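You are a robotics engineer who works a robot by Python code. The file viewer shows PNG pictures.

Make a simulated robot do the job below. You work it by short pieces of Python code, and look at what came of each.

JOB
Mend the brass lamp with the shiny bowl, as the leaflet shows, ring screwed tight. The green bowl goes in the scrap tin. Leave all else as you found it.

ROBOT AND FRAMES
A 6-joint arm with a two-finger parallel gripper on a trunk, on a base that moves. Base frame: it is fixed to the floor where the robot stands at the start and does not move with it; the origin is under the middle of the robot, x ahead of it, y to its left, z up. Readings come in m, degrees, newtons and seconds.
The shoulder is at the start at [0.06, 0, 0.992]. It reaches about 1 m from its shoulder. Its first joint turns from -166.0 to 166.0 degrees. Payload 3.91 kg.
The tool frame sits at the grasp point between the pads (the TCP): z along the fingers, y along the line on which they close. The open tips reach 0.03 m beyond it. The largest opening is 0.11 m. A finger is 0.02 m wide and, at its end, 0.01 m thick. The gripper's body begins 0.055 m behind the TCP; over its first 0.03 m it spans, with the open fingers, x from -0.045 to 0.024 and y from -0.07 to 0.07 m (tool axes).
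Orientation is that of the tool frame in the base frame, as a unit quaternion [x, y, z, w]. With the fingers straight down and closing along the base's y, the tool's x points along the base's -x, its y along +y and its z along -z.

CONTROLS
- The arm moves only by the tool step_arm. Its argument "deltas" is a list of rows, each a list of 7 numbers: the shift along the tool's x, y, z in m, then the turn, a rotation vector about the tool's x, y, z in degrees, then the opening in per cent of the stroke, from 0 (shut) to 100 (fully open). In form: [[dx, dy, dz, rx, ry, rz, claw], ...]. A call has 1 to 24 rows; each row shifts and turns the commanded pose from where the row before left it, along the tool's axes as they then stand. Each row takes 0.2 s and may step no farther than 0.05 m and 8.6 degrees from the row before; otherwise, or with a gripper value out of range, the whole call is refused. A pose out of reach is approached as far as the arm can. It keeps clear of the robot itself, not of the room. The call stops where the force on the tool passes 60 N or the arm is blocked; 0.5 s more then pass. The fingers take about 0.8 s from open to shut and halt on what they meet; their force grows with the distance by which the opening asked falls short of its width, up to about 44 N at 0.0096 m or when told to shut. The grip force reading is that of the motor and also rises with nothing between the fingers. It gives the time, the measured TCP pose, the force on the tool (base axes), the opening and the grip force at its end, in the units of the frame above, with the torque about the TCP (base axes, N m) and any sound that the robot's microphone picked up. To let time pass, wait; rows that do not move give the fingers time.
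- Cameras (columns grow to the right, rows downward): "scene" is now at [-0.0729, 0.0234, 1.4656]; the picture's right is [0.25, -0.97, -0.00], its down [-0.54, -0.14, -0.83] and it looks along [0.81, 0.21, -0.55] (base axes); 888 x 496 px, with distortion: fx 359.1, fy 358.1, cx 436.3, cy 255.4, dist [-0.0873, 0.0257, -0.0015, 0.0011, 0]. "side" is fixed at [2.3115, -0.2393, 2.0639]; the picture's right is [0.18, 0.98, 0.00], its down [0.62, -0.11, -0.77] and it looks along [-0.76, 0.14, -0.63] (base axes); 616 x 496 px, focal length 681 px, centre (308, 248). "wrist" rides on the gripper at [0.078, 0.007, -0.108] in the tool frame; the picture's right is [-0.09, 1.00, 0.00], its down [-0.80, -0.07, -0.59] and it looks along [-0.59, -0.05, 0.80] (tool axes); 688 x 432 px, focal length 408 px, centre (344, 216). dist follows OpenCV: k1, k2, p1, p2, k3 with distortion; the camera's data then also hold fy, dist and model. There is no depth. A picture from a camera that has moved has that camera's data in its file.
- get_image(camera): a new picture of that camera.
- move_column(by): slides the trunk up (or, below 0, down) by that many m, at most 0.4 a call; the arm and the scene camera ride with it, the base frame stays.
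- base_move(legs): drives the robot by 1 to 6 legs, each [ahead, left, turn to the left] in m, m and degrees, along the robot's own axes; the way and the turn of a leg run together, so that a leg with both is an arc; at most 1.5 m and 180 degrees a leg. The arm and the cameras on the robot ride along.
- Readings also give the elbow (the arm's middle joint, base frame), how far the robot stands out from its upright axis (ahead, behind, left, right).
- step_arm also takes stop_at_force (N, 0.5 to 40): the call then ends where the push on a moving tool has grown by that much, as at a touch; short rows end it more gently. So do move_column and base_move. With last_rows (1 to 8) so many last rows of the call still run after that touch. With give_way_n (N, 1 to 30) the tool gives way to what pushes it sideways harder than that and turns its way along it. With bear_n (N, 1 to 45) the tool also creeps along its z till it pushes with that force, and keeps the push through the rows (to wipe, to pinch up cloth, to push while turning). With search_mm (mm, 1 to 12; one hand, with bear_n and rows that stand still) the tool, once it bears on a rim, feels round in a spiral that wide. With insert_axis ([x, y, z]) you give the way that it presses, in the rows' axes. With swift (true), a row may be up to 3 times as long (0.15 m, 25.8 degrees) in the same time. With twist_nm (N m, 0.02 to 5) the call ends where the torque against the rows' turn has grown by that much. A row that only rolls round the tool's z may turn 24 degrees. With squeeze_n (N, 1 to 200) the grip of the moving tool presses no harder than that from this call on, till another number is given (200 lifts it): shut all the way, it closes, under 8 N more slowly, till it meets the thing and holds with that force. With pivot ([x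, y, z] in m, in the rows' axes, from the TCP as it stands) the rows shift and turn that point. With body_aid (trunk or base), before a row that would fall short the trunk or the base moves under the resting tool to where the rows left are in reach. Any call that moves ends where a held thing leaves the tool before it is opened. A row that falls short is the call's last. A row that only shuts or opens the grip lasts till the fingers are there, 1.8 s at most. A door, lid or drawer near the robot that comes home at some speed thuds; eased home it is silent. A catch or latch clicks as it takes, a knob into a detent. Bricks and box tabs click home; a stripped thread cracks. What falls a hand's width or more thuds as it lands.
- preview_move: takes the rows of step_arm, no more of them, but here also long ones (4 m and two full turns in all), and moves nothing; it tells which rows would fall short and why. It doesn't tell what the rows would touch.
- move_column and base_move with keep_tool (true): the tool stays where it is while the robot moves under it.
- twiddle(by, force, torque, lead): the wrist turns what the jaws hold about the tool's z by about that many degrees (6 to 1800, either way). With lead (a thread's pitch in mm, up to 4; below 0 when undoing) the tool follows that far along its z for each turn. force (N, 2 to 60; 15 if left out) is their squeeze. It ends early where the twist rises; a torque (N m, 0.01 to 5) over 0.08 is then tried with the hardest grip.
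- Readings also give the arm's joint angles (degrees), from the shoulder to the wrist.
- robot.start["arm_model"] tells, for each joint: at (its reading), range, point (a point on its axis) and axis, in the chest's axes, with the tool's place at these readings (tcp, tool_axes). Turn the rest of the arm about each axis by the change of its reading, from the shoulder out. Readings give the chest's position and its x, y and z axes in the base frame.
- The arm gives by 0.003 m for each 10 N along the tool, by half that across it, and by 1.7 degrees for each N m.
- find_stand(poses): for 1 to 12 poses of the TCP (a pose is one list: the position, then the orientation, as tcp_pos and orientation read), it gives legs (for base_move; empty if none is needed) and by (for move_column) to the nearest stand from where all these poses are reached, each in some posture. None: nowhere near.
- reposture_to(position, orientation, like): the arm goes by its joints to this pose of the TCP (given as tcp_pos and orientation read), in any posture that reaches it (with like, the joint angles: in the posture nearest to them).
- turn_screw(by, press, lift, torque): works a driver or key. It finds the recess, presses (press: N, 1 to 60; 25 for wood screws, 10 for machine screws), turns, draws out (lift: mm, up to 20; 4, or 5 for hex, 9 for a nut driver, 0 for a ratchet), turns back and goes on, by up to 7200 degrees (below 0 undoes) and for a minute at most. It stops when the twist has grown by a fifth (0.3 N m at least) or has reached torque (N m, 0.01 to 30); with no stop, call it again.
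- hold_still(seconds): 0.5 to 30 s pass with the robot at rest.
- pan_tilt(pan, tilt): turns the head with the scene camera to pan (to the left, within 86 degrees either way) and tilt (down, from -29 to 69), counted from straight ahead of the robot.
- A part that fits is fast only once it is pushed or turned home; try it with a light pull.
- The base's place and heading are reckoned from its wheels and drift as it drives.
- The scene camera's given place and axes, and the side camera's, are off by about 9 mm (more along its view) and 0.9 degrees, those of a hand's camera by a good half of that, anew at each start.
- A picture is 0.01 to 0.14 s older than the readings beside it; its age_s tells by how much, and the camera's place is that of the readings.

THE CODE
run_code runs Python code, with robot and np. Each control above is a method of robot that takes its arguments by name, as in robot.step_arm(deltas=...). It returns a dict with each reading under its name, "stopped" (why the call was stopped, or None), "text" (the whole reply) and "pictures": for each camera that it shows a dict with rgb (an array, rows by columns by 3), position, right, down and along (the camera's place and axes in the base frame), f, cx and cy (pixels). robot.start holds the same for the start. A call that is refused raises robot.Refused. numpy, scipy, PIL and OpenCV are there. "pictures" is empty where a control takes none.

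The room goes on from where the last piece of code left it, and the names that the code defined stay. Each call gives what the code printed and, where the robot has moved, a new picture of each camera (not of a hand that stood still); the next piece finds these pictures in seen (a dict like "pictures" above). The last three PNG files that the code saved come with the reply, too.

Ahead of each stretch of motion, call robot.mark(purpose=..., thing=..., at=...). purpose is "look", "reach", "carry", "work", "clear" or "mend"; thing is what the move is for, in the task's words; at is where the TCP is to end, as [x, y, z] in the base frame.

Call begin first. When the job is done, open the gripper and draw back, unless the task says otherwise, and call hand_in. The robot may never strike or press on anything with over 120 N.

Request:
begin()

```text
The code runs in /workdir/runs/start0.
time: 0.0
tcp_pos: [0.3728, -0.3211, 1.1024]
orientation: [0.0, 1.0, 0.0, 0.0]
force: [-0.3, 0.6, 0.1]
wrist_torque: [0.0, 0.0, 0.02]
opening: 0.11
grip_force: 0.1
joint angles: [37.4, 19.4, 0.0, 79.7, 0.0, 81.0, -37.4]
elbow: [0.1384, -0.058, 1.4136]
trunk travel left (down, up): [-0.407, 0.133]
robot x, y, heading: [-0.0042, -0.001, -0.1]
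stands out: [0.462, 0.28, 0.28, 0.392]
chest position: [0.0003, -0.0012, 0.9912]
chest axes: [[1.0, 0.0, -0.0005], [0.0, 1.0, 0.0008], [0.0005, -0.0008, 1.0]]
head pan, tilt: [14.3, 33.5]
at 0 s; pictures: scene, wrist, side
```

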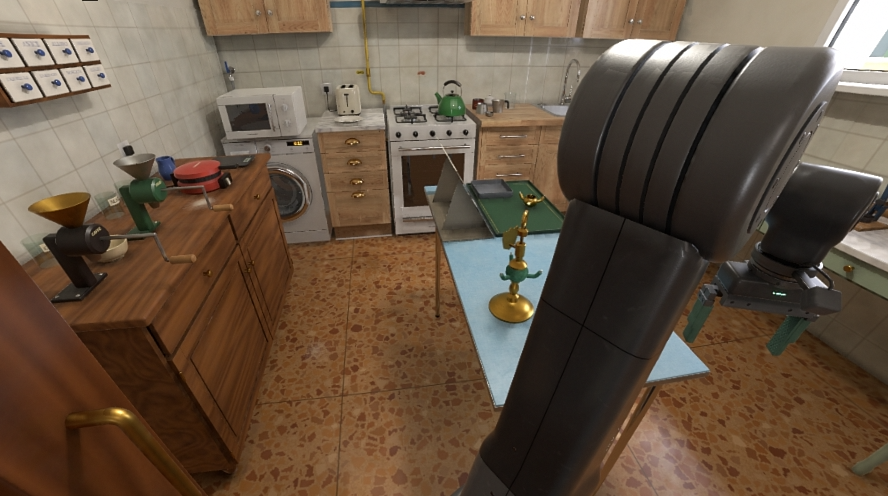

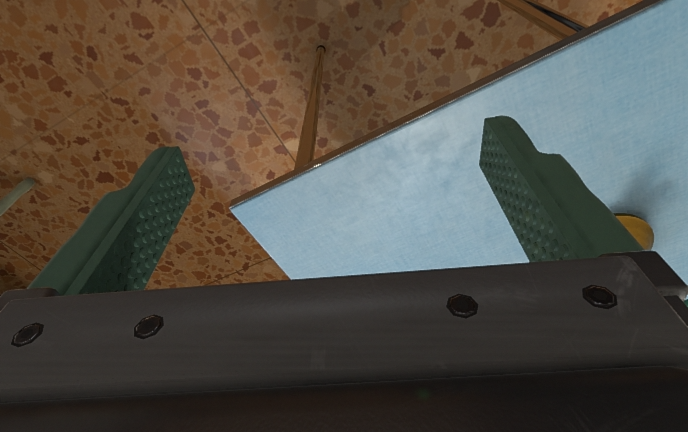

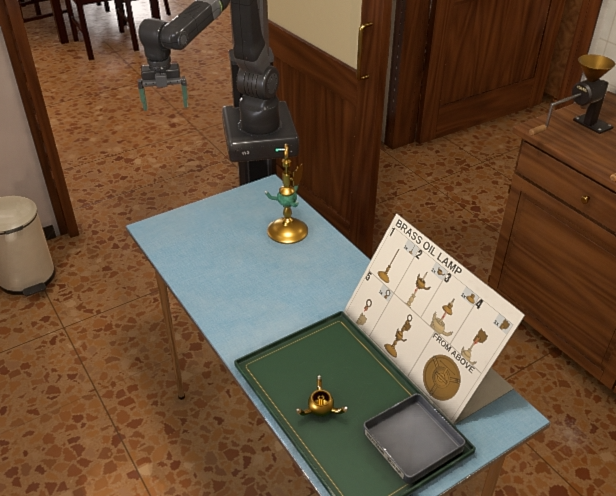

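```python
import cv2, json
from PIL import Image
S=robot.start
print(S.keys())
print(S['arm_model'])
for k,p in S['pictures'].items():
    print(k,{a:b for a,b in p.items() if a!='rgb'})
def crop(p,x0,y0,x1,y1,s,name):
    im=p['rgb'] if isinstance(p,dict) else p
    c=cv2.resize(np.ascontiguousarray(im[y0:y1,x0:x1]),None,fx=s,fy=s,interpolation=cv2.INTER_CUBIC)
    Image.fromarray(c).save(name)
P=S['pictures']
crop(P['side'],335,200,535,430,5,'a.png')
crop(P['side'],245,130,335,255,8,'b.png')
crop(P['scene'],470,170,570,335,6,'c.png')
```

```text
dict_keys(['stopped', 'text', 'time', 'tcp_pos', 'orientation', 'force', 'wrist_torque', 'opening', 'grip_force', 'joint angles', 'elbow', 'trunk travel left (down, up)', 'robot x, y, heading', 'stands out', 'chest position', 'chest axes', 'head pan, tilt', 'pictures', 'arm_model'])
{'at': [37.4, 19.36, 0.0, 79.66, 0.0, 80.98, -37.39], 'range': [[-164.0, 164.0], [-84.0, 118.0], [0.0, 0.0], [2.0, 152.0], [-164.0, 164.0], [-115.0, 115.0], [-172.0, 172.0]], 'point': [[0.0596, 0.0007, -0.1799], [0.0595, 0.0008, 0.0001], [0.0935, -0.025, 0.1219], [0.1351, -0.0567, 0.4225], [0.2193, -0.1211, 0.3551], [0.3719, -0.3197, 0.317], [0.3719, -0.3198, 0.247]], 'axis': [[0.0005, -0.0008, -1.0], [0.6073, 0.7945, -0.0004], [0.0, 0.0, 0.0], [0.6073, 0.7945, -0.0004], [0.7847, -0.5999, -0.1559], [0.6073, 0.7945, -0.0005], [0.0004, -0.0009, -1.0]], 'slides': [False, False, False, False, False, False, False], 'tcp': [0.372, -0.3199, 0.112], 'tool_axes': [[-1.0, 0.0, -0.0004], [0.0, 1.0, -0.0009], [0.0004, -0.0009, -1.0]]}
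scene {'position': array([-0.0729,  0.0234,  1.4656]), 'right': array([ 2.469e-01, -9.690e-01, -9.000e-04]), 'down': array([-0.5351, -0.1355, -0.8338]), 'along': array([ 0.8079,  0.2064, -0.552 ]), 'f': 359.1, 'cx': 436.3, 'cy': 255.4, 'fy': 358.1, 'dist': array([-0.0873,  0.0257, -0.0015,  0.0011,  0.    ]), 'model': 'radial', 'age_s': 0.034}
wrist {'position': array([ 0.2965, -0.3143,  1.2109]), 'right': array([0.0883, 0.9961, 0.0012]), 'down': array([ 0.8017, -0.0718,  0.5935]), 'along': array([ 0.5912, -0.0514, -0.8049]), 'f': 407.6, 'cx': 344.0, 'cy': 216.0, 'age_s': 0.038}
side {'position': array([ 2.3115, -0.2393,  2.0639]), 'right': array([0.1782, 0.984 , 0.    ]), 'down': array([ 0.622 , -0.1127, -0.7749]), 'along': array([-0.7625,  0.1381, -0.6321]), 'f': 681.4, 'cx': 308.0, 'cy': 248.0, 'age_s': 0.058}
at 0 s; pictures: a.png, b.png, c.png
```

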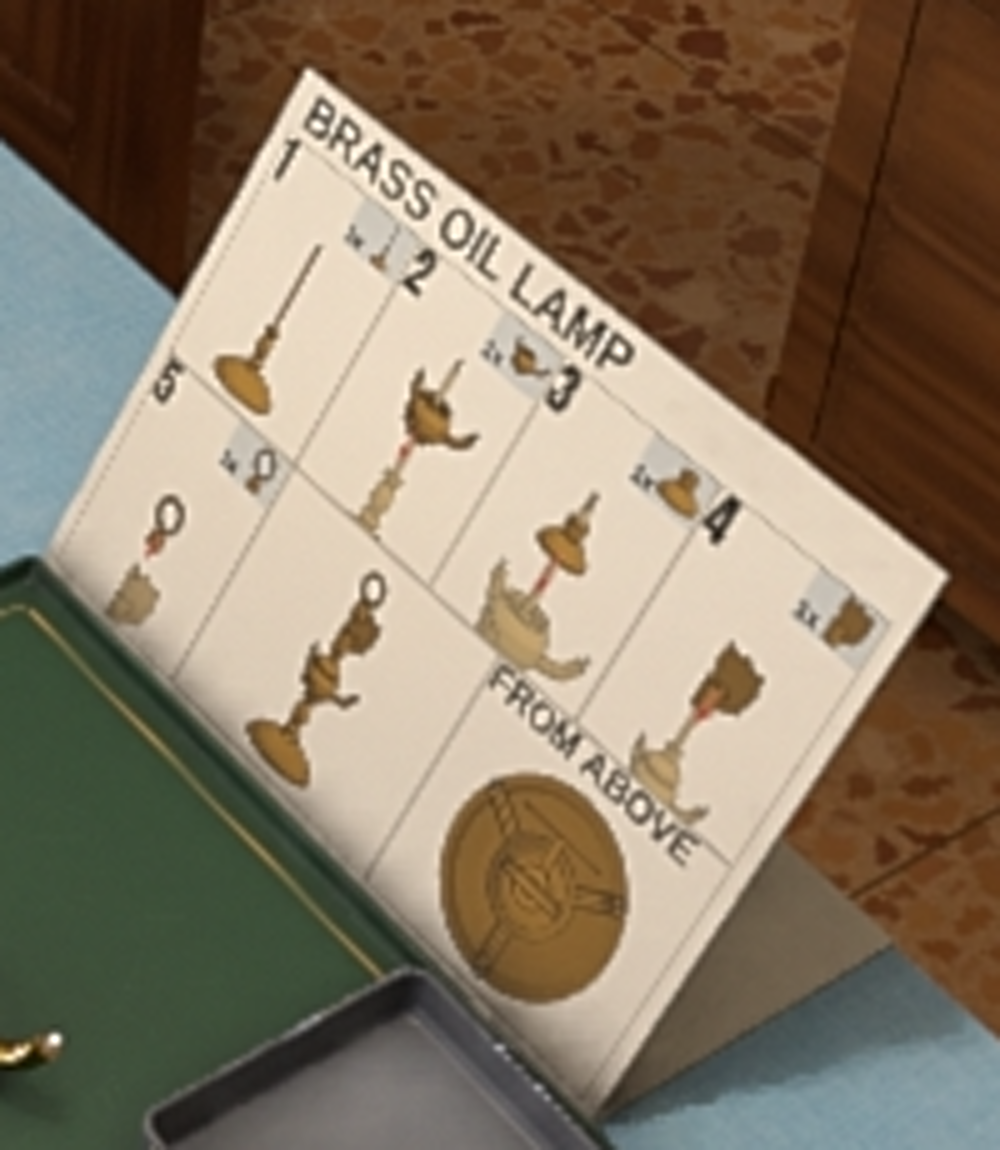

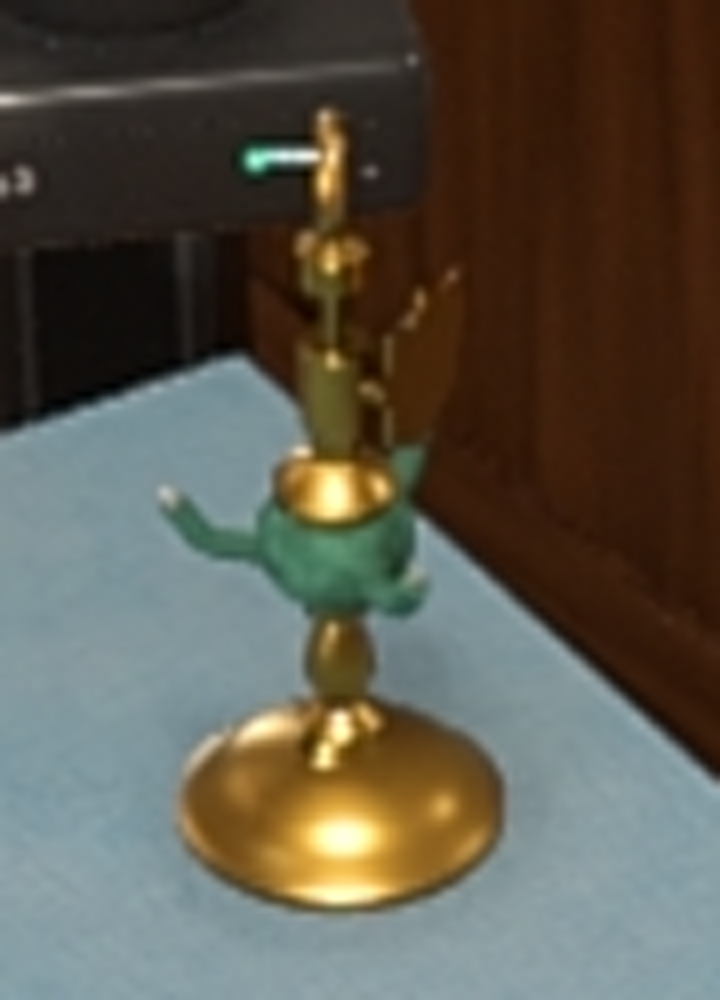

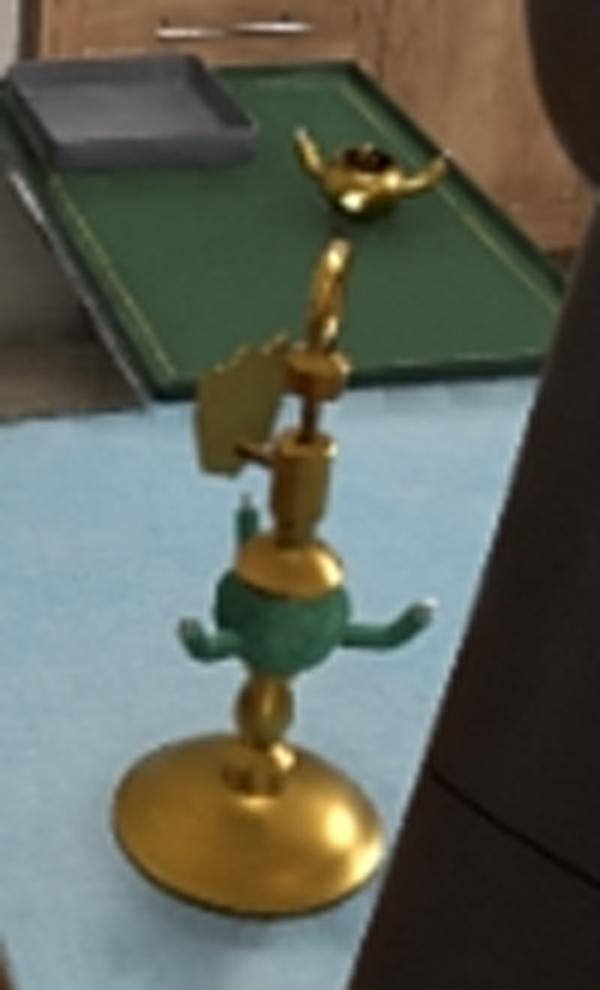

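```python
from scipy.spatial.transform import Rotation as Rot
np.set_printoptions(precision=4,suppress=True,linewidth=150)
def ray(p,u,v):
    if 'dist' in p and p['dist'] is not None:
        K=np.array([[p['f'],0,p['cx']],[0,p.get('fy',p['f']),p['cy']],[0,0,1.]])
        x,y=cv2.undistortPoints(np.array([[[u,v]]],float),K,np.array(p['dist'],float))[0,0]
    else:
        x,y=(u-p['cx'])/p['f'],(v-p['cy'])/p['f']
    d=np.array(p['along'])+x*np.array(p['right'])+y*np.array(p['down'])
    return np.array(p['position'],float),d/np.linalg.norm(d)
def proj(p,X):
    X=np.atleast_2d(np.array(X,float))-p['position']
    c=np.stack([X@p['right'],X@p['down'],X@p['along']],1)
    K=np.array([[p['f'],0,p['cx']],[0,p.get('fy',p['f']),p['cy']],[0,0,1.]])
    d=np.array(p['dist'],float) if 'dist' in p else np.zeros(5)
    return cv2.projectPoints(c,np.zeros(3),np.zeros(3),K,d)[0][:,0].squeeze()
def tri(*rs):
    A=np.zeros((3,3));b=np.zeros(3)
    for o,d in rs:
        M=np.eye(3)-np.outer(d,d);A+=M;b+=M@o
    X=np.linalg.solve(A,b)
    return X,[float(np.linalg.norm(np.cross(X-o,d))) for o,d in rs]
def onz(p,u,v,z):
    o,d=ray(p,u,v);return o+d*(z-o[2])/d[2]
sc,sd=P['scene'],P['side']
pairs={'ringtop':((470+338/6,170+240/6),(245+328/8,130+108/8)),
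'foot':((470+248/6,170+825/6),(245+342/8,130+805/8)),
'cornerL':((497,405),(275,174.5)),'cornerR':((710,371),(126,226)),
'shiny':((470+366/6,170+158/6),(321,396)),'farL':((424,187),(549,421)),
'leaftop':((442,146),(396,214))}
for k,(a,b) in pairs.items(): print(k,tri(ray(sc,*a),ray(sd,*b)))
ims=[robot.get_image(camera='side')['pictures']['side']['rgb'].astype(float) for i in range(6)]
print(np.abs(ims[0]-ims[1]).mean())
m=np.mean(ims,0).astype(np.uint8)
src=np.float32([[335+307/5,200+68/5],[335+948/5,200+575/5],[335+590/5,200+1125/5],[335+40/5,200+570/5]])-0.5
H=cv2.getPerspectiveTransform(src,np.float32([[0,0],[1400,0],[1400,1000],[0,1000]]))
Image.fromarray(cv2.warpPerspective(m,H,(1400,1000),flags=cv2.INTER_LANCZOS4)).save('a.png')
crop(m,230,300,500,496,4,'b.png')
```

```text
ringtop (array([ 0.6911, -0.0004,  1.1014]), [0.007010040990354863, 0.007010040990354761])
foot (array([ 0.6956, -0.0011,  0.8013]), [0.007803246233963405, 0.007803246233963343])
cornerL (array([0.3821, 0.0036, 0.8013]), [0.006717844822732513, 0.006717844822732536])
cornerR (array([ 0.5872, -0.482 ,  0.7968]), [0.010434119461896952, 0.010434119461896959])
shiny (array([ 1.3627, -0.0284,  0.8469]), [0.009500819627711597, 0.009500819627711531])
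farL (array([1.4755, 0.4731, 0.7885]), [0.0073409117700436845, 0.0073409117700437366])
leaftop (array([1.0386, 0.2473, 1.1079]), [0.04603002628800421, 0.04603002628800437])
0.8068421833542802
at 0 s; pictures: a.png, b.png
```

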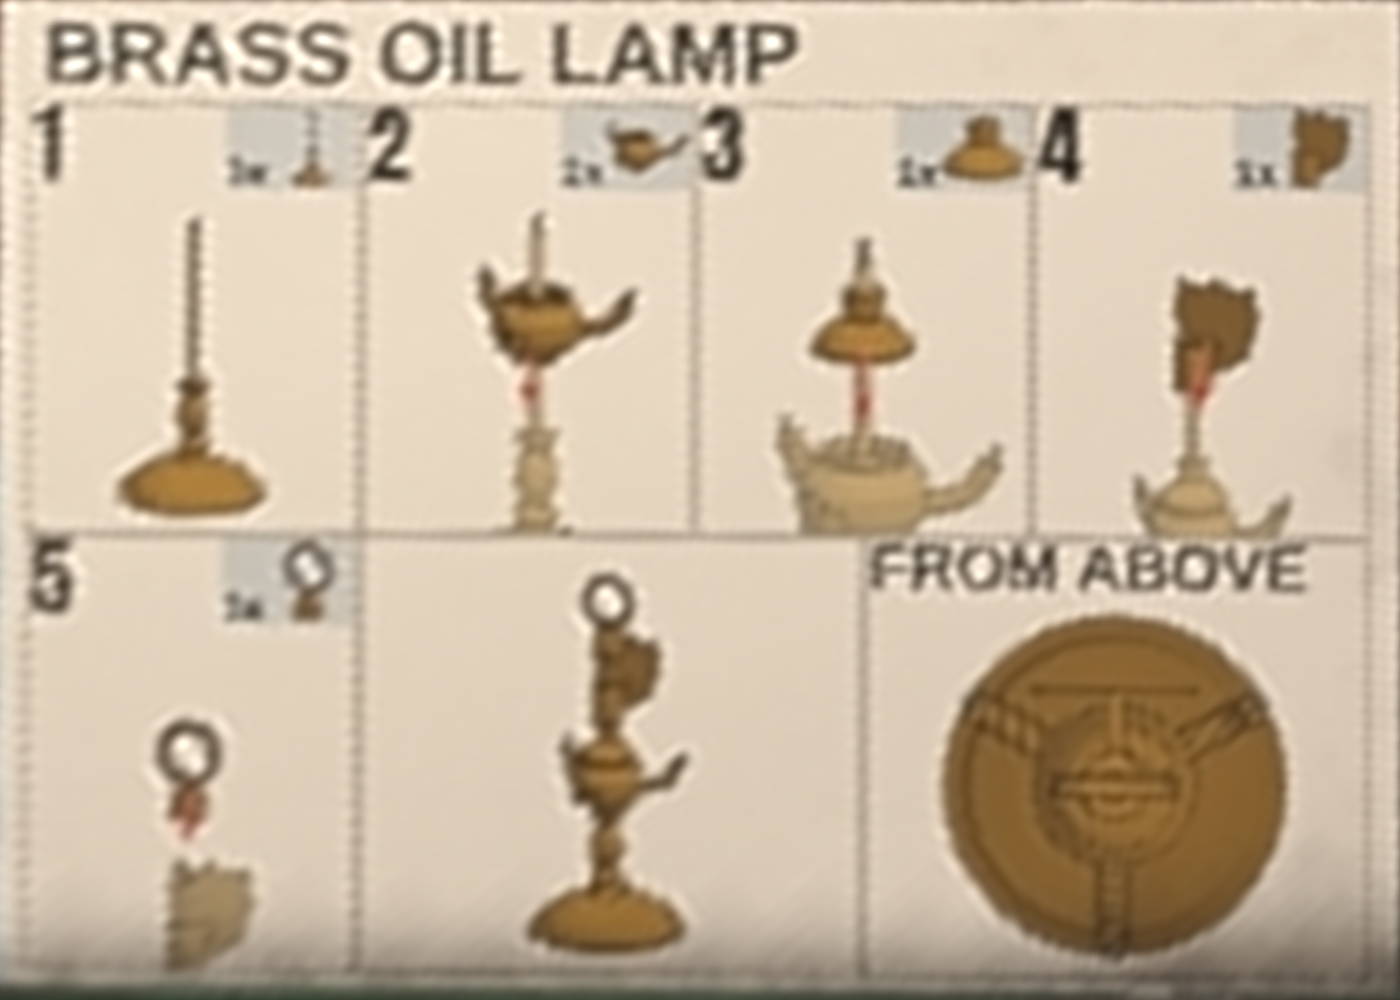

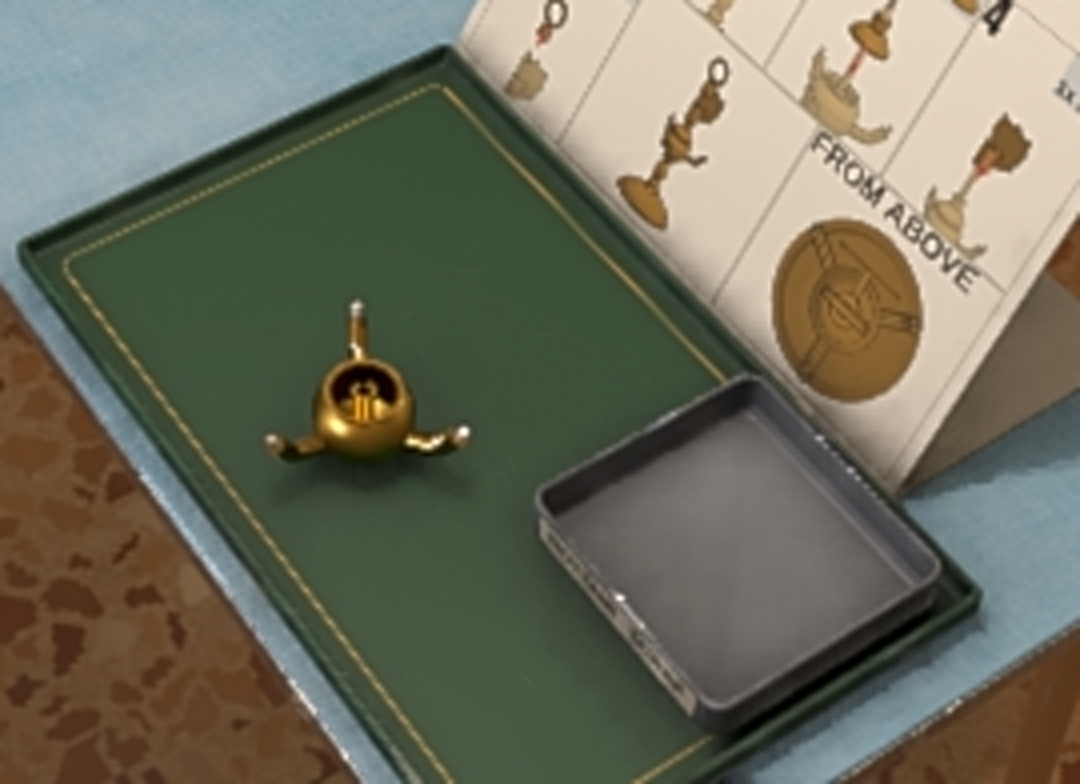

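```python
wr=P['wrist']
print('leg foot',onz(wr,321,47,0),'green leg',onz(wr,35,182,0))
for uv,z in [((825,243),0.76),((888,262),0.76),((812,342),0),((850,445),0.45),((850,445),0),((437,317),0),((400,235),0),((560,228),0)]:
    print(uv,z,onz(sc,*uv,z))
zt=0.795
for n,uv,z in [('cR',(126,226),zt),('cL',(275,174.5),zt),('fL',(549,421),zt),('edge',(322,495),zt),('tray1',(235,361),zt+.015),('tray2',(342,311.5),zt+.015),('tray3',(474.5,449),zt+.015),
 ('tin1',(364,424),zt+.035),('tin2',(418,393),zt+.035),('tin3',(466,442),zt+.035),('tin4',(407,478),zt+.035),('shiny',(321,396),zt+.05)]:
    print(n,onz(sd,*uv,z))
print(S['text'])
crop(sc,640,150,888,496,3,'a.png')
crop(sd,100,0,400,260,3,'b.png')
```

```text
leg foot [ 0.5889 -0.404   0.    ] green leg [ 0.944  -1.4477  0.    ]
(825, 243) 0.76 [ 1.4263 -1.2065  0.76  ]
(888, 262) 0.76 [ 1.3198 -1.3408  0.76  ]
(812, 342) 0 [ 1.7223 -1.7178  0.    ]
(850, 445) 0.45 [ 0.7216 -1.0327  0.45  ]
(850, 445) 0 [ 1.0736 -1.5006  0.    ]
(437, 317) 0 [1.435  0.4049 0.    ]
(400, 235) 0 [2.2907 0.9306 0.    ]
(560, 228) 0 [ 2.7348 -0.3372  0.    ]
cR [ 0.5763 -0.4924  0.795 ]
cL [ 0.3724 -0.0019  0.795 ]
fL [1.4824 0.4611 0.795 ]
edge [ 1.5702 -0.076   0.795 ]
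tray1 [ 1.1931 -0.2162  0.81  ]
tray2 [1.073  0.0753 0.81  ]
tray3 [1.5314 0.2638 0.81  ]
tin1 [1.4409 0.0422 0.83  ]
tin2 [1.3805 0.1833 0.83  ]
tin3 [1.5242 0.2443 0.83  ]
tin4 [1.5843 0.0962 0.83  ]
shiny [ 1.3612 -0.0377  0.845 ]
time: 0.0
tcp_pos: [0.3728, -0.3211, 1.1024]
orientation: [0.0, 1.0, 0.0, 0.0]
force: [-0.3, 0.6, 0.1]
wrist_torque: [0.0, 0.0, 0.02]
opening: 0.11
grip_force: 0.1
joint angles: [37.4, 19.4, 0.0, 79.7, 0.0, 81.0, -37.4]
elbow: [0.1384, -0.058, 1.4136]
trunk travel left (down, up): [-0.407, 0.133]
robot x, y, heading: [-0.0042, -0.001, -0.1]
stands out: [0.462, 0.28, 0.28, 0.392]
chest position: [0.0003, -0.0012, 0.9912]
chest axes: [[1.0, 0.0, -0.0005], [0.0, 1.0, 0.0008], [0.0005, -0.0008, 1.0]]
head pan, tilt: [14.3, 33.5]
at 0 s; pictures: a.png, b.png
```

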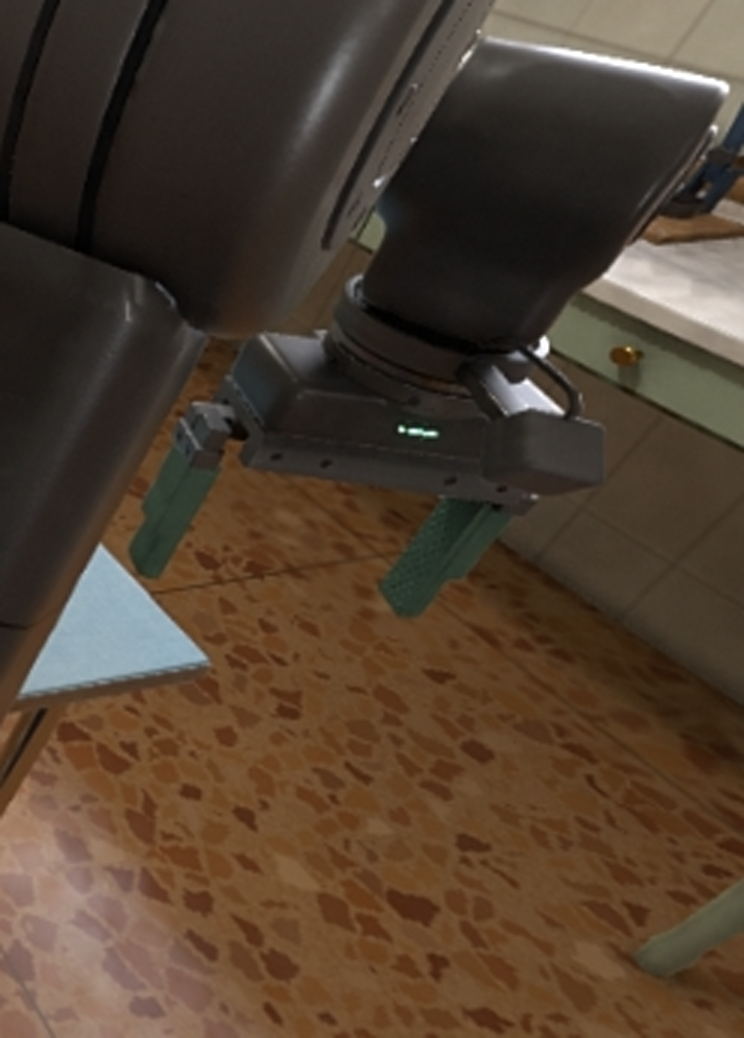

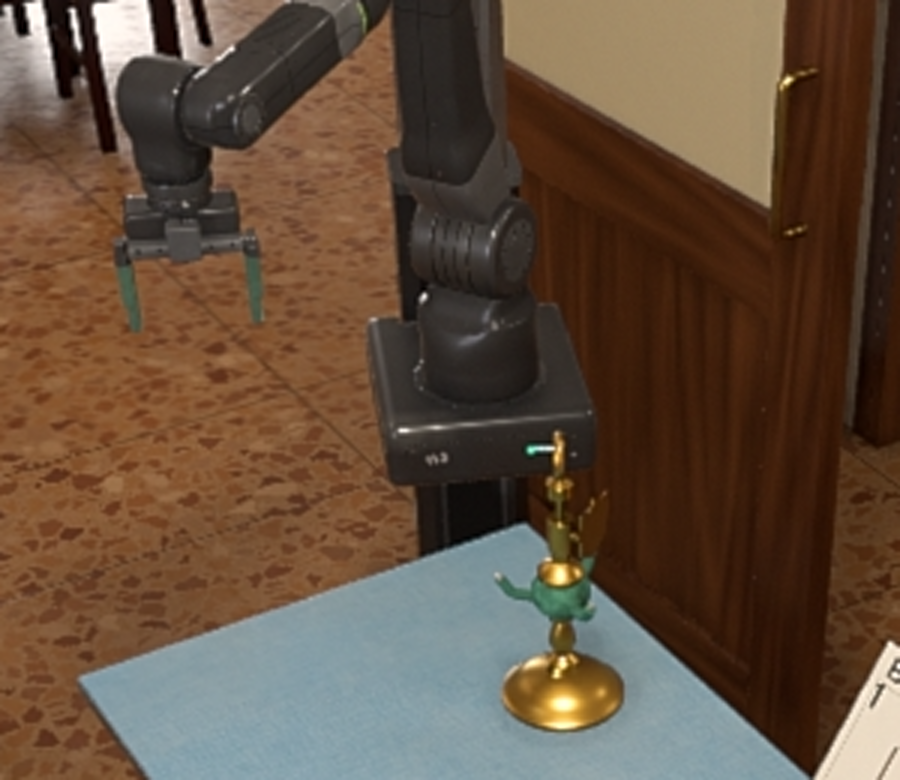

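```python
for n,uv in [('frame',(72,237)),('bin',(25,297)),('binR',(54,280)),('door',(360,255)),('leg',(182,398))]:
    print(n,onz(sd,*uv,0))
ms=np.mean([robot.get_image(camera='scene')['pictures']['scene']['rgb'].astype(float) for i in range(6)],0).astype(np.uint8)
def SC(x,y): return (470+x/6-.5,170+y/6-.5)
def SD(x,y): return (245+x/8-.5,130+y/8-.5)
pp={'ringtop':(SC(338,240),SD(328,108)),'nut':(SC(318,374),SD(331,262)),'sleevetop':(SC(306,444),SD(330,352)),'lid':(SC(292,568),SD(334,488)),
'bowl':(SC(283,615),SD(336,540)),'sp1':(SC(428,605),SD(168,495)),'sp2':(SC(246,498),SD(415,580)),'bal':(SC(265,706),SD(340,658)),'foot':(SC(248,822),SD(342,803))}
for k,(a,b) in pp.items(): print(k,tri(ray(sc,*a),ray(sd,*b)))
for uv in [SC(428,605),SC(246,498),SC(188,628),SC(290,580)]: print(onz(sc,*uv,0.95))
crop(ms,490,200,550,295,11,'a.png')
crop(m,258,138,315,220,12,'b.png')
```

```text
frame [-0.4675 -0.9085  0.    ]
bin [-0.0643 -1.0755  0.    ]
binR [-0.1575 -0.9617  0.    ]
door [-0.0828  0.4444  0.    ]
leg [ 0.6183 -0.4159  0.    ]
ringtop (array([ 0.6903, -0.0003,  1.1027]), [0.008278089437460643, 0.008278089437460622])
nut (array([ 0.6932, -0.0006,  1.0424]), [0.008599926070587956, 0.008599926070587932])
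sleevetop (array([ 0.6968, -0.0012,  1.0075]), [0.00967978296577578, 0.009679782965775806])
lid (array([ 0.6948, -0.0019,  0.9478]), [0.008463284479299754, 0.008463284479299778])
bowl (array([ 0.6936, -0.0013,  0.924 ]), [0.008616854996527763, 0.008616854996527748])
sp1 (array([ 0.686 , -0.06  ,  0.9452]), [0.009685603573593665, 0.009685603573593665])
sp2 (array([0.7504, 0.0199, 0.9438]), [0.009962965427833457, 0.00996296542783348])
bal (array([ 0.6957, -0.0004,  0.8723]), [0.009370387817047474, 0.00937038781704753])
foot (array([ 0.6956, -0.0009,  0.8044]), [0.009416979655054319, 0.009416979655054265])
[ 0.68   -0.0497  0.95  ]
[0.7432 0.0297 0.95  ]
[0.6401 0.0448 0.95  ]
[0.6843 0.0068 0.95  ]
at 0 s; pictures: a.png, b.png
```

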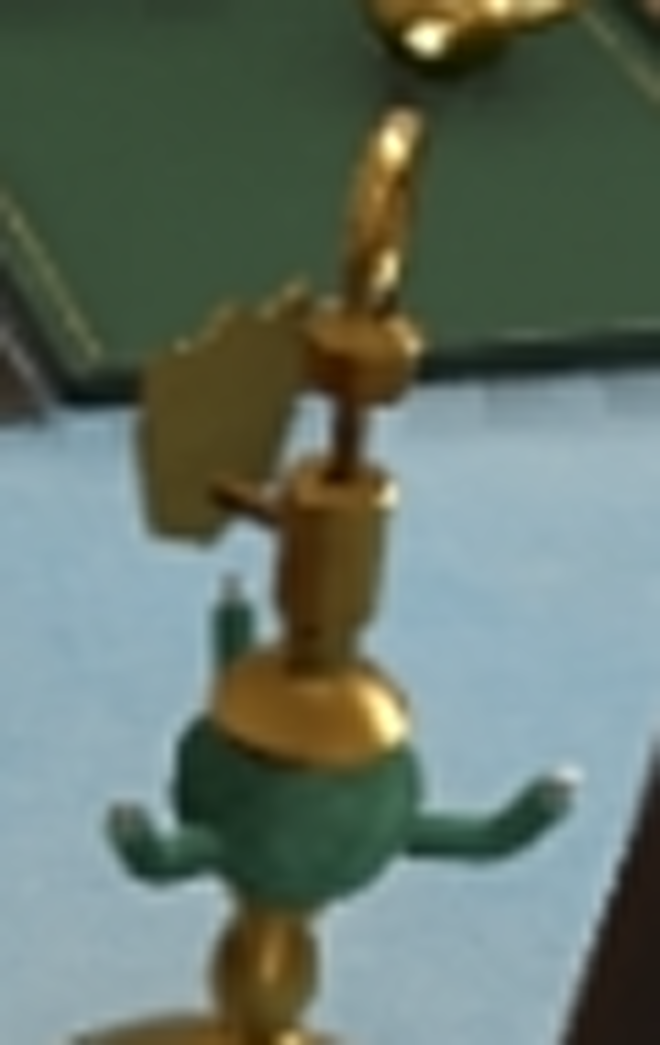

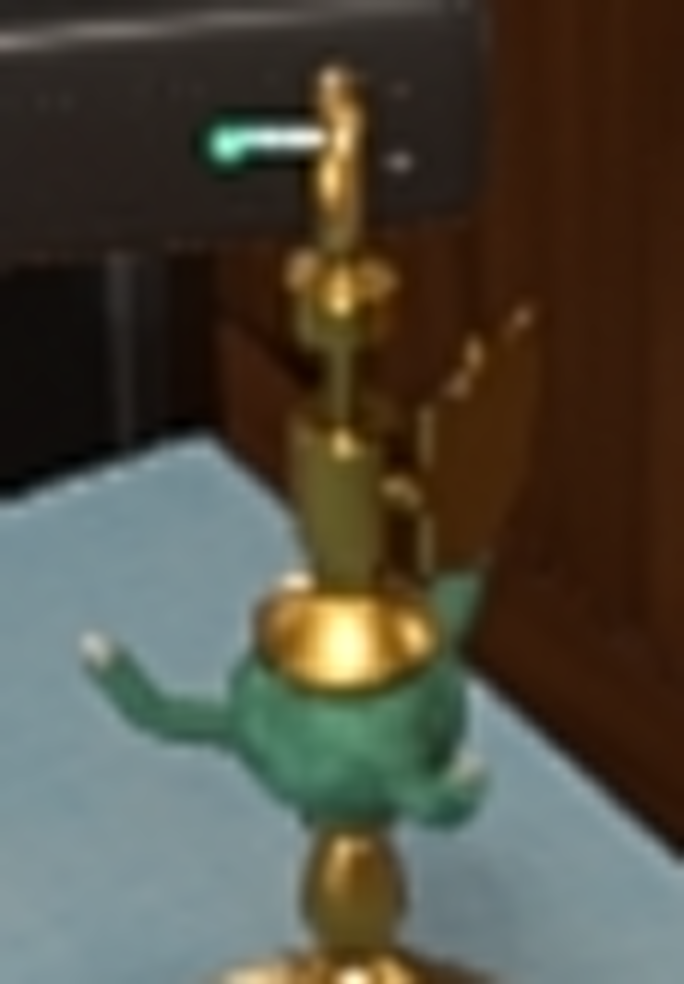

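```python
LOG=[]
def show(r):
    global last
    last=r
    print({k:r[k] for k in ['stopped','time','tcp_pos','orientation','force','wrist_torque','opening','grip_force','joint angles','robot x, y, heading'] if k in r})
    for k in r:
        if k not in S and k not in('pictures',): print(k,r[k])
robot.mark(purpose='reach',thing='ring of the brass lamp',at=[0.93,-0.2,1.2])
r=robot.move_column(by=0.10);show(r)
r=robot.base_move(legs=[[-0.09,-0.46,40]]);show(r)
print(r['text'])
```

```text
{'stopped': None, 'time': 1.8, 'tcp_pos': [0.3739, -0.3223, 1.2019], 'orientation': [0.0, 1.0, 0.001, 0.0], 'force': [-1.1, 0.7, 0.3], 'wrist_torque': [0.0, 0.01, 0.0], 'opening': 0.11, 'grip_force': 0.0, 'joint angles': [37.4, 19.4, 0.0, 79.7, 0.0, 81.0, -37.4], 'robot x, y, heading': [-0.0042, -0.001, -0.1]}
{'stopped': None, 'time': 4.6, 'tcp_pos': [0.5671, -0.4337, 1.2019], 'orientation': [-0.357, 0.934, 0.0, 0.0], 'force': [-0.3, 0.8, 0.1], 'wrist_torque': [-0.02, 0.02, -0.05], 'opening': 0.11, 'grip_force': 0.1, 'joint angles': [37.3, 19.3, 0.0, 79.7, 0.0, 81.0, -37.3], 'robot x, y, heading': [0.0768, -0.4434, 41.4]}
time: 4.6
tcp_pos: [0.5671, -0.4337, 1.2019]
orientation: [-0.357, 0.934, 0.0, 0.0]
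force: [-0.3, 0.8, 0.1]
wrist_torque: [-0.02, 0.02, -0.05]
opening: 0.11
grip_force: 0.1
joint angles: [37.3, 19.3, 0.0, 79.7, 0.0, 81.0, -37.3]
elbow: [0.2155, -0.3962, 1.5123]
trunk travel left (down, up): [-0.507, 0.033]
robot x, y, heading: [0.0768, -0.4434, 41.4]
stands out: [0.463, 0.28, 0.28, 0.391]
chest position: [0.0764, -0.4432, 1.0913]
chest axes: [[0.7462, 0.6657, -0.0006], [-0.6657, 0.7462, 0.0003], [0.0007, 0.0002, 1.0]]
head pan, tilt: [14.3, 33.5]
at 5 s; pictures: scene, wrist, side
```

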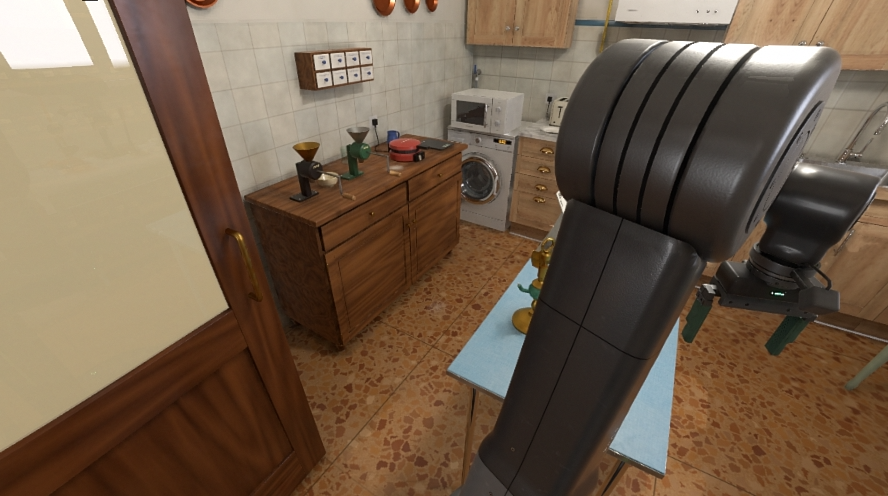

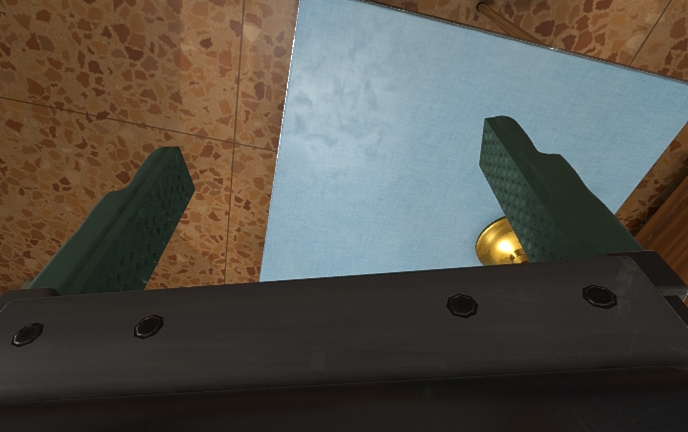

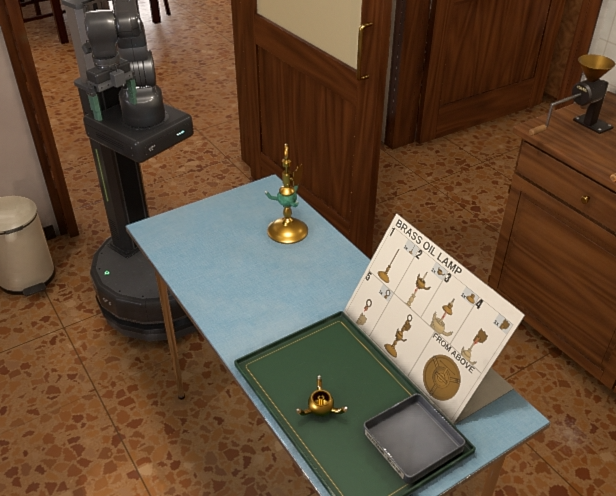

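```python
P1=dict(seen)
AM=S['arm_model']; idx=[0,1,3,4,5,6]
q0=np.array(AM['at'])[idx]; PT=np.array(AM['point'])[idx]; AX=np.array(AM['axis'])[idx]; RG=np.array(AM['range'])[idx]
def fk(q,ch):
    R=np.eye(3);t=np.zeros(3);pts=[]
    for i in range(6):
        pts.append(R@PT[i]+t)
        Ri=Rot.from_rotvec(AX[i]*np.radians(q[i]-q0[i])).as_matrix()
        t=t+R@(PT[i]-Ri@PT[i]);R=R@Ri
    p=R@np.array(AM['tcp'])+t;Rt=R@np.array(AM['tool_axes']).T
    cp,cR=ch
    return cp+cR@p,cR@Rt,[cp+cR@x for x in pts]
from scipy.optimize import least_squares
def ik(p,R,ch,q):
    def f(x):
        a,b,_=fk(x,ch);return np.r_[(a-p)*1000,np.degrees(Rot.from_matrix(b.T@R).as_rotvec())*5]
    s=least_squares(f,q);return s.x,np.abs(s.fun).max()
def ori(yaw,tilt):
    y,t=np.radians([yaw,tilt])
    z=np.array([np.cos(y)*np.cos(t),np.sin(y)*np.cos(t),-np.sin(t)])
    x=np.array([np.cos(y)*np.sin(t),np.sin(y)*np.sin(t),np.cos(t)])
    return np.stack([x,np.cross(z,x),z],1)
def chest(x,y,h,z): return np.array([x,y,z]),Rot.from_euler('z',h,degrees=True).as_matrix()
U=np.array([0.922,0.387]);V=np.array([-0.387,0.922]);O=np.array([0.58,-0.487])
def uv(u,v): return O+u*U+v*V
for (u,v,h) in [(0.45,-0.30,120),(0.52,-0.30,120)]:
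    ch=chest(*uv(u,v),h,1.091);print(uv(u,v))
    for n,p,yaw,t,g in [('ring',[.695,0,1.15],-90,90,[0,40,40,0,90,0]),('ring',[.695,0,1.15],90,90,[0,40,40,0,90,120]),('shield',[.695,0,1.0],62,30,None),('bowl',[.695,0,.93],82,30,None),('bowlup',[.695,0,1.12],82,30,None),
      ('park',[*uv(.5,.2),.83],62,30,None),('park',[*uv(.35,.2),.83],62,30,None),('shiny',[1.362,-.033,.84],-10,30,None),('shiny',[1.362,-.033,.84],110,30,[50,40,60,-90,50,-90]),('tin',[1.483,.142,.84],20,30,None)]:
        q,e=ik(np.array(p),ori(yaw,t),ch,g or [0,40,60,90,70,90]);print(n,yaw,q.round(0),round(e,1))
```

```text
[ 1.111  -0.5895]
ring -90 [-11.  50.  40.   0.  90.  41.] 0.0
ring 90 [-11.  50.  40.   0.  90. 221.] 0.0
shield 62 [-18.  57.  60. 113. -66. 109.] 0.0
bowl 82 [-18.  60.  70.  96. -46. 118.] 0.0
bowlup 82 [-16.  41.  69. 113. -49.  91.] 0.0
park 62 [ -9.  67. 102.  74. -56. 167.] 0.0
park 62 [-27.  66.  92.  97. -60. 155.] 0.0
shiny -10 [ 43.  70.  68. 109. 294. 133.] 0.0
shiny 110 [  73.   69.   97.  -71.  -55. -165.] 0.0
tin 20 [ 52.  81.  58. 260.  41. -48.] 0.0
[ 1.1755 -0.5624]
ring -90 [-17.  54.  34.   0.  93.  47.] 0.0
ring 90 [-17.  54.  34.   0.  93. 227.] 0.0
shield 62 [-24.  61.  52. 116. -72. 107.] 0.0
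bowl 82 [-23.  62.  64. 102. -51. 114.] 0.0
bowlup 82 [-22.  45.  62. 115. -56.  91.] 0.0
park 62 [-18.  66.  98.  86. -57. 162.] 0.0
park 62 [-33.  67.  85. 106. -64. 149.] 0.0
shiny -10 [ 37.  68.  75. 111. 292. 139.] 0.0
shiny 110 [  67.   68.  107.  -60.  -57. -175.] 0.0
tin 20 [ 48.  77.  70. 256.  45. -38.] 0.0
at 5 s; pictures: none, as the robot has not moved
```

```python
def leg_to(cur,tgt):
    th=np.radians(tgt[2]-cur[2]);d=np.array(tgt[:2])-cur[:2]
    a=-(np.radians(cur[2])+th/2);Rm=np.array([[np.cos(a),-np.sin(a)],[np.sin(a),np.cos(a)]])
    l=Rm@d/np.sinc(th/2/np.pi);return [float(l[0]),float(l[1]),float(np.degrees(th))]
lg=leg_to(np.array(last['robot x, y, heading']),[1.14,-0.575,150]);print(lg)
r=robot.base_move(legs=[lg]);show(r)
```

```text
[-0.2760528498761872, -1.2193821637085014, 108.6]
{'stopped': None, 'time': 11.1, 'tcp_pos': [0.9466, -0.1148, 1.202], 'orientation': [0.97, -0.244, 0.0, 0.0], 'force': [0.5, 1.2, 0.7], 'wrist_torque': [0.01, 0.0, 0.01], 'opening': 0.11, 'grip_force': 0.1, 'joint angles': [37.4, 19.4, 0.0, 79.6, 0.0, 81.0, -37.4], 'robot x, y, heading': [1.1194, -0.5783, 151.6]}
cut short leg 1
at 11 s; pictures: scene, wrist, side
```

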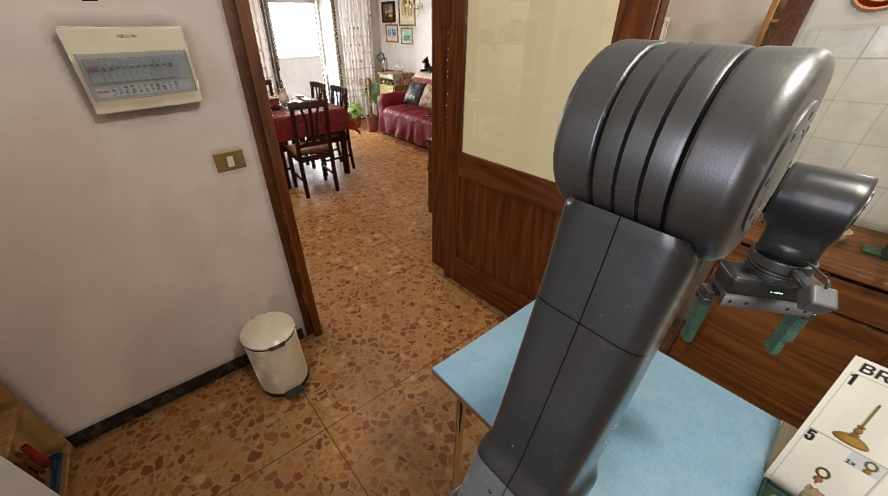

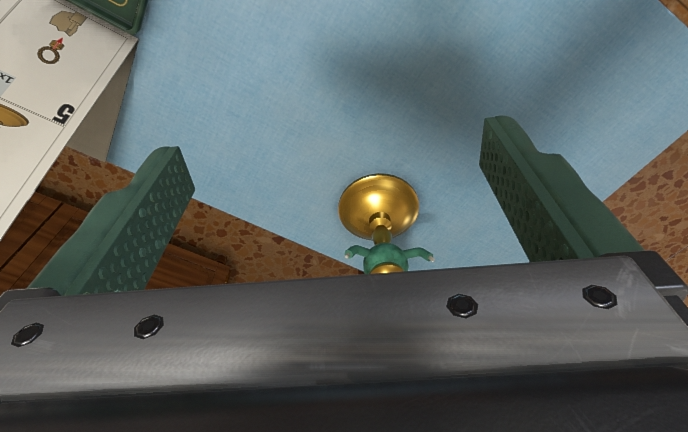

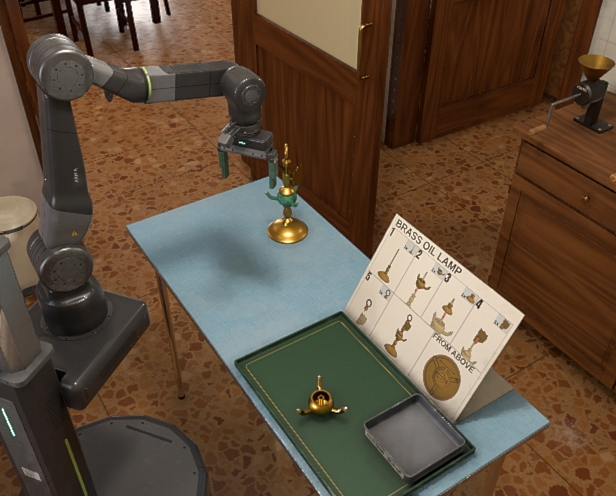

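```python
print(last['text'])
def pose(r=None):
    r=r or last
    return np.array(r['tcp_pos']),Rot.from_quat(r['orientation']).as_matrix()
def chs(r=None):
    r=r or last
    return np.array(r['chest position']),np.array(r['chest axes']).T
SN={}
def snap(name,cams=('wrist','side','scene'),n=3):
    d={}
    for c in cams:
        rs=[robot.get_image(camera=c) for i in range(n)]
        p=dict(rs[-1]['pictures'][c]);p['rgb']=np.mean([x['pictures'][c]['rgb'].astype(float) for x in rs],0).round().astype(np.uint8);d[c]=p
    d['r']={k:v for k,v in last.items() if k!='pictures'};d['g']={k:v for k,v in rs[-1].items() if k!='pictures'}
    SN[name]=d;return d
d=snap('w0');w=d['wrist'];print(d['g'])
p,R=pose()
print(R.T@(w['position']-p),R.T@w['right'],R.T@w['down'],R.T@w['along'])
print('foot',onz(w,379,206,0.80))
for s in (1,-1):
  for x in (-.01,.01):
    print(s,x,proj(w,p+R@[x,s*.055,.03]),proj(d['side'],p+R@[x,s*.055,.03]))
crop(w,120,120,240,240,8,'a.png');crop(w,450,100,570,220,8,'b.png');crop(w,320,160,450,290,7,'c.png')
```

```text
time: 11.1
tcp_pos: [0.9466, -0.1148, 1.202]
orientation: [0.97, -0.244, 0.0, 0.0]
force: [0.5, 1.2, 0.7]
wrist_torque: [0.01, 0.0, 0.01]
opening: 0.11
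grip_force: 0.1
joint angles: [37.4, 19.4, 0.0, 79.6, 0.0, 81.0, -37.4]
elbow: [1.0319, -0.4598, 1.5131]
trunk travel left (down, up): [-0.507, 0.033]
robot x, y, heading: [1.1194, -0.5783, 151.6]
stands out: [0.462, 0.28, 0.28, 0.392]
chest position: [1.123, -0.5741, 1.0918]
chest axes: [[-0.8807, 0.4737, -0.0005], [-0.4737, -0.8807, 0.0009], [0.0, 0.001, 1.0]]
head pan, tilt: [14.3, 33.5]
cut short: leg 1
{'stopped': None, 'text': 'taken', 'taken': ''}
[ 0.0778  0.0061 -0.1097] [-0.0886  0.996  -0.0006] [-0.8016 -0.0716 -0.5935] [-0.5912 -0.0522  0.8049]
foot [ 0.6832 -0.0052  0.8   ]
1 -0.01 [485.9843 175.5277] [237.4845 169.7432]
1 0.01 [492.3639 128.7597] [234.2617 174.0694]
-1 -0.01 [214.5582 196.089 ] [280.4579 177.5151]
-1 0.01 [200.0881 152.6059] [277.5778 181.9839]
at 11 s; pictures: a.png, b.png, c.png
```

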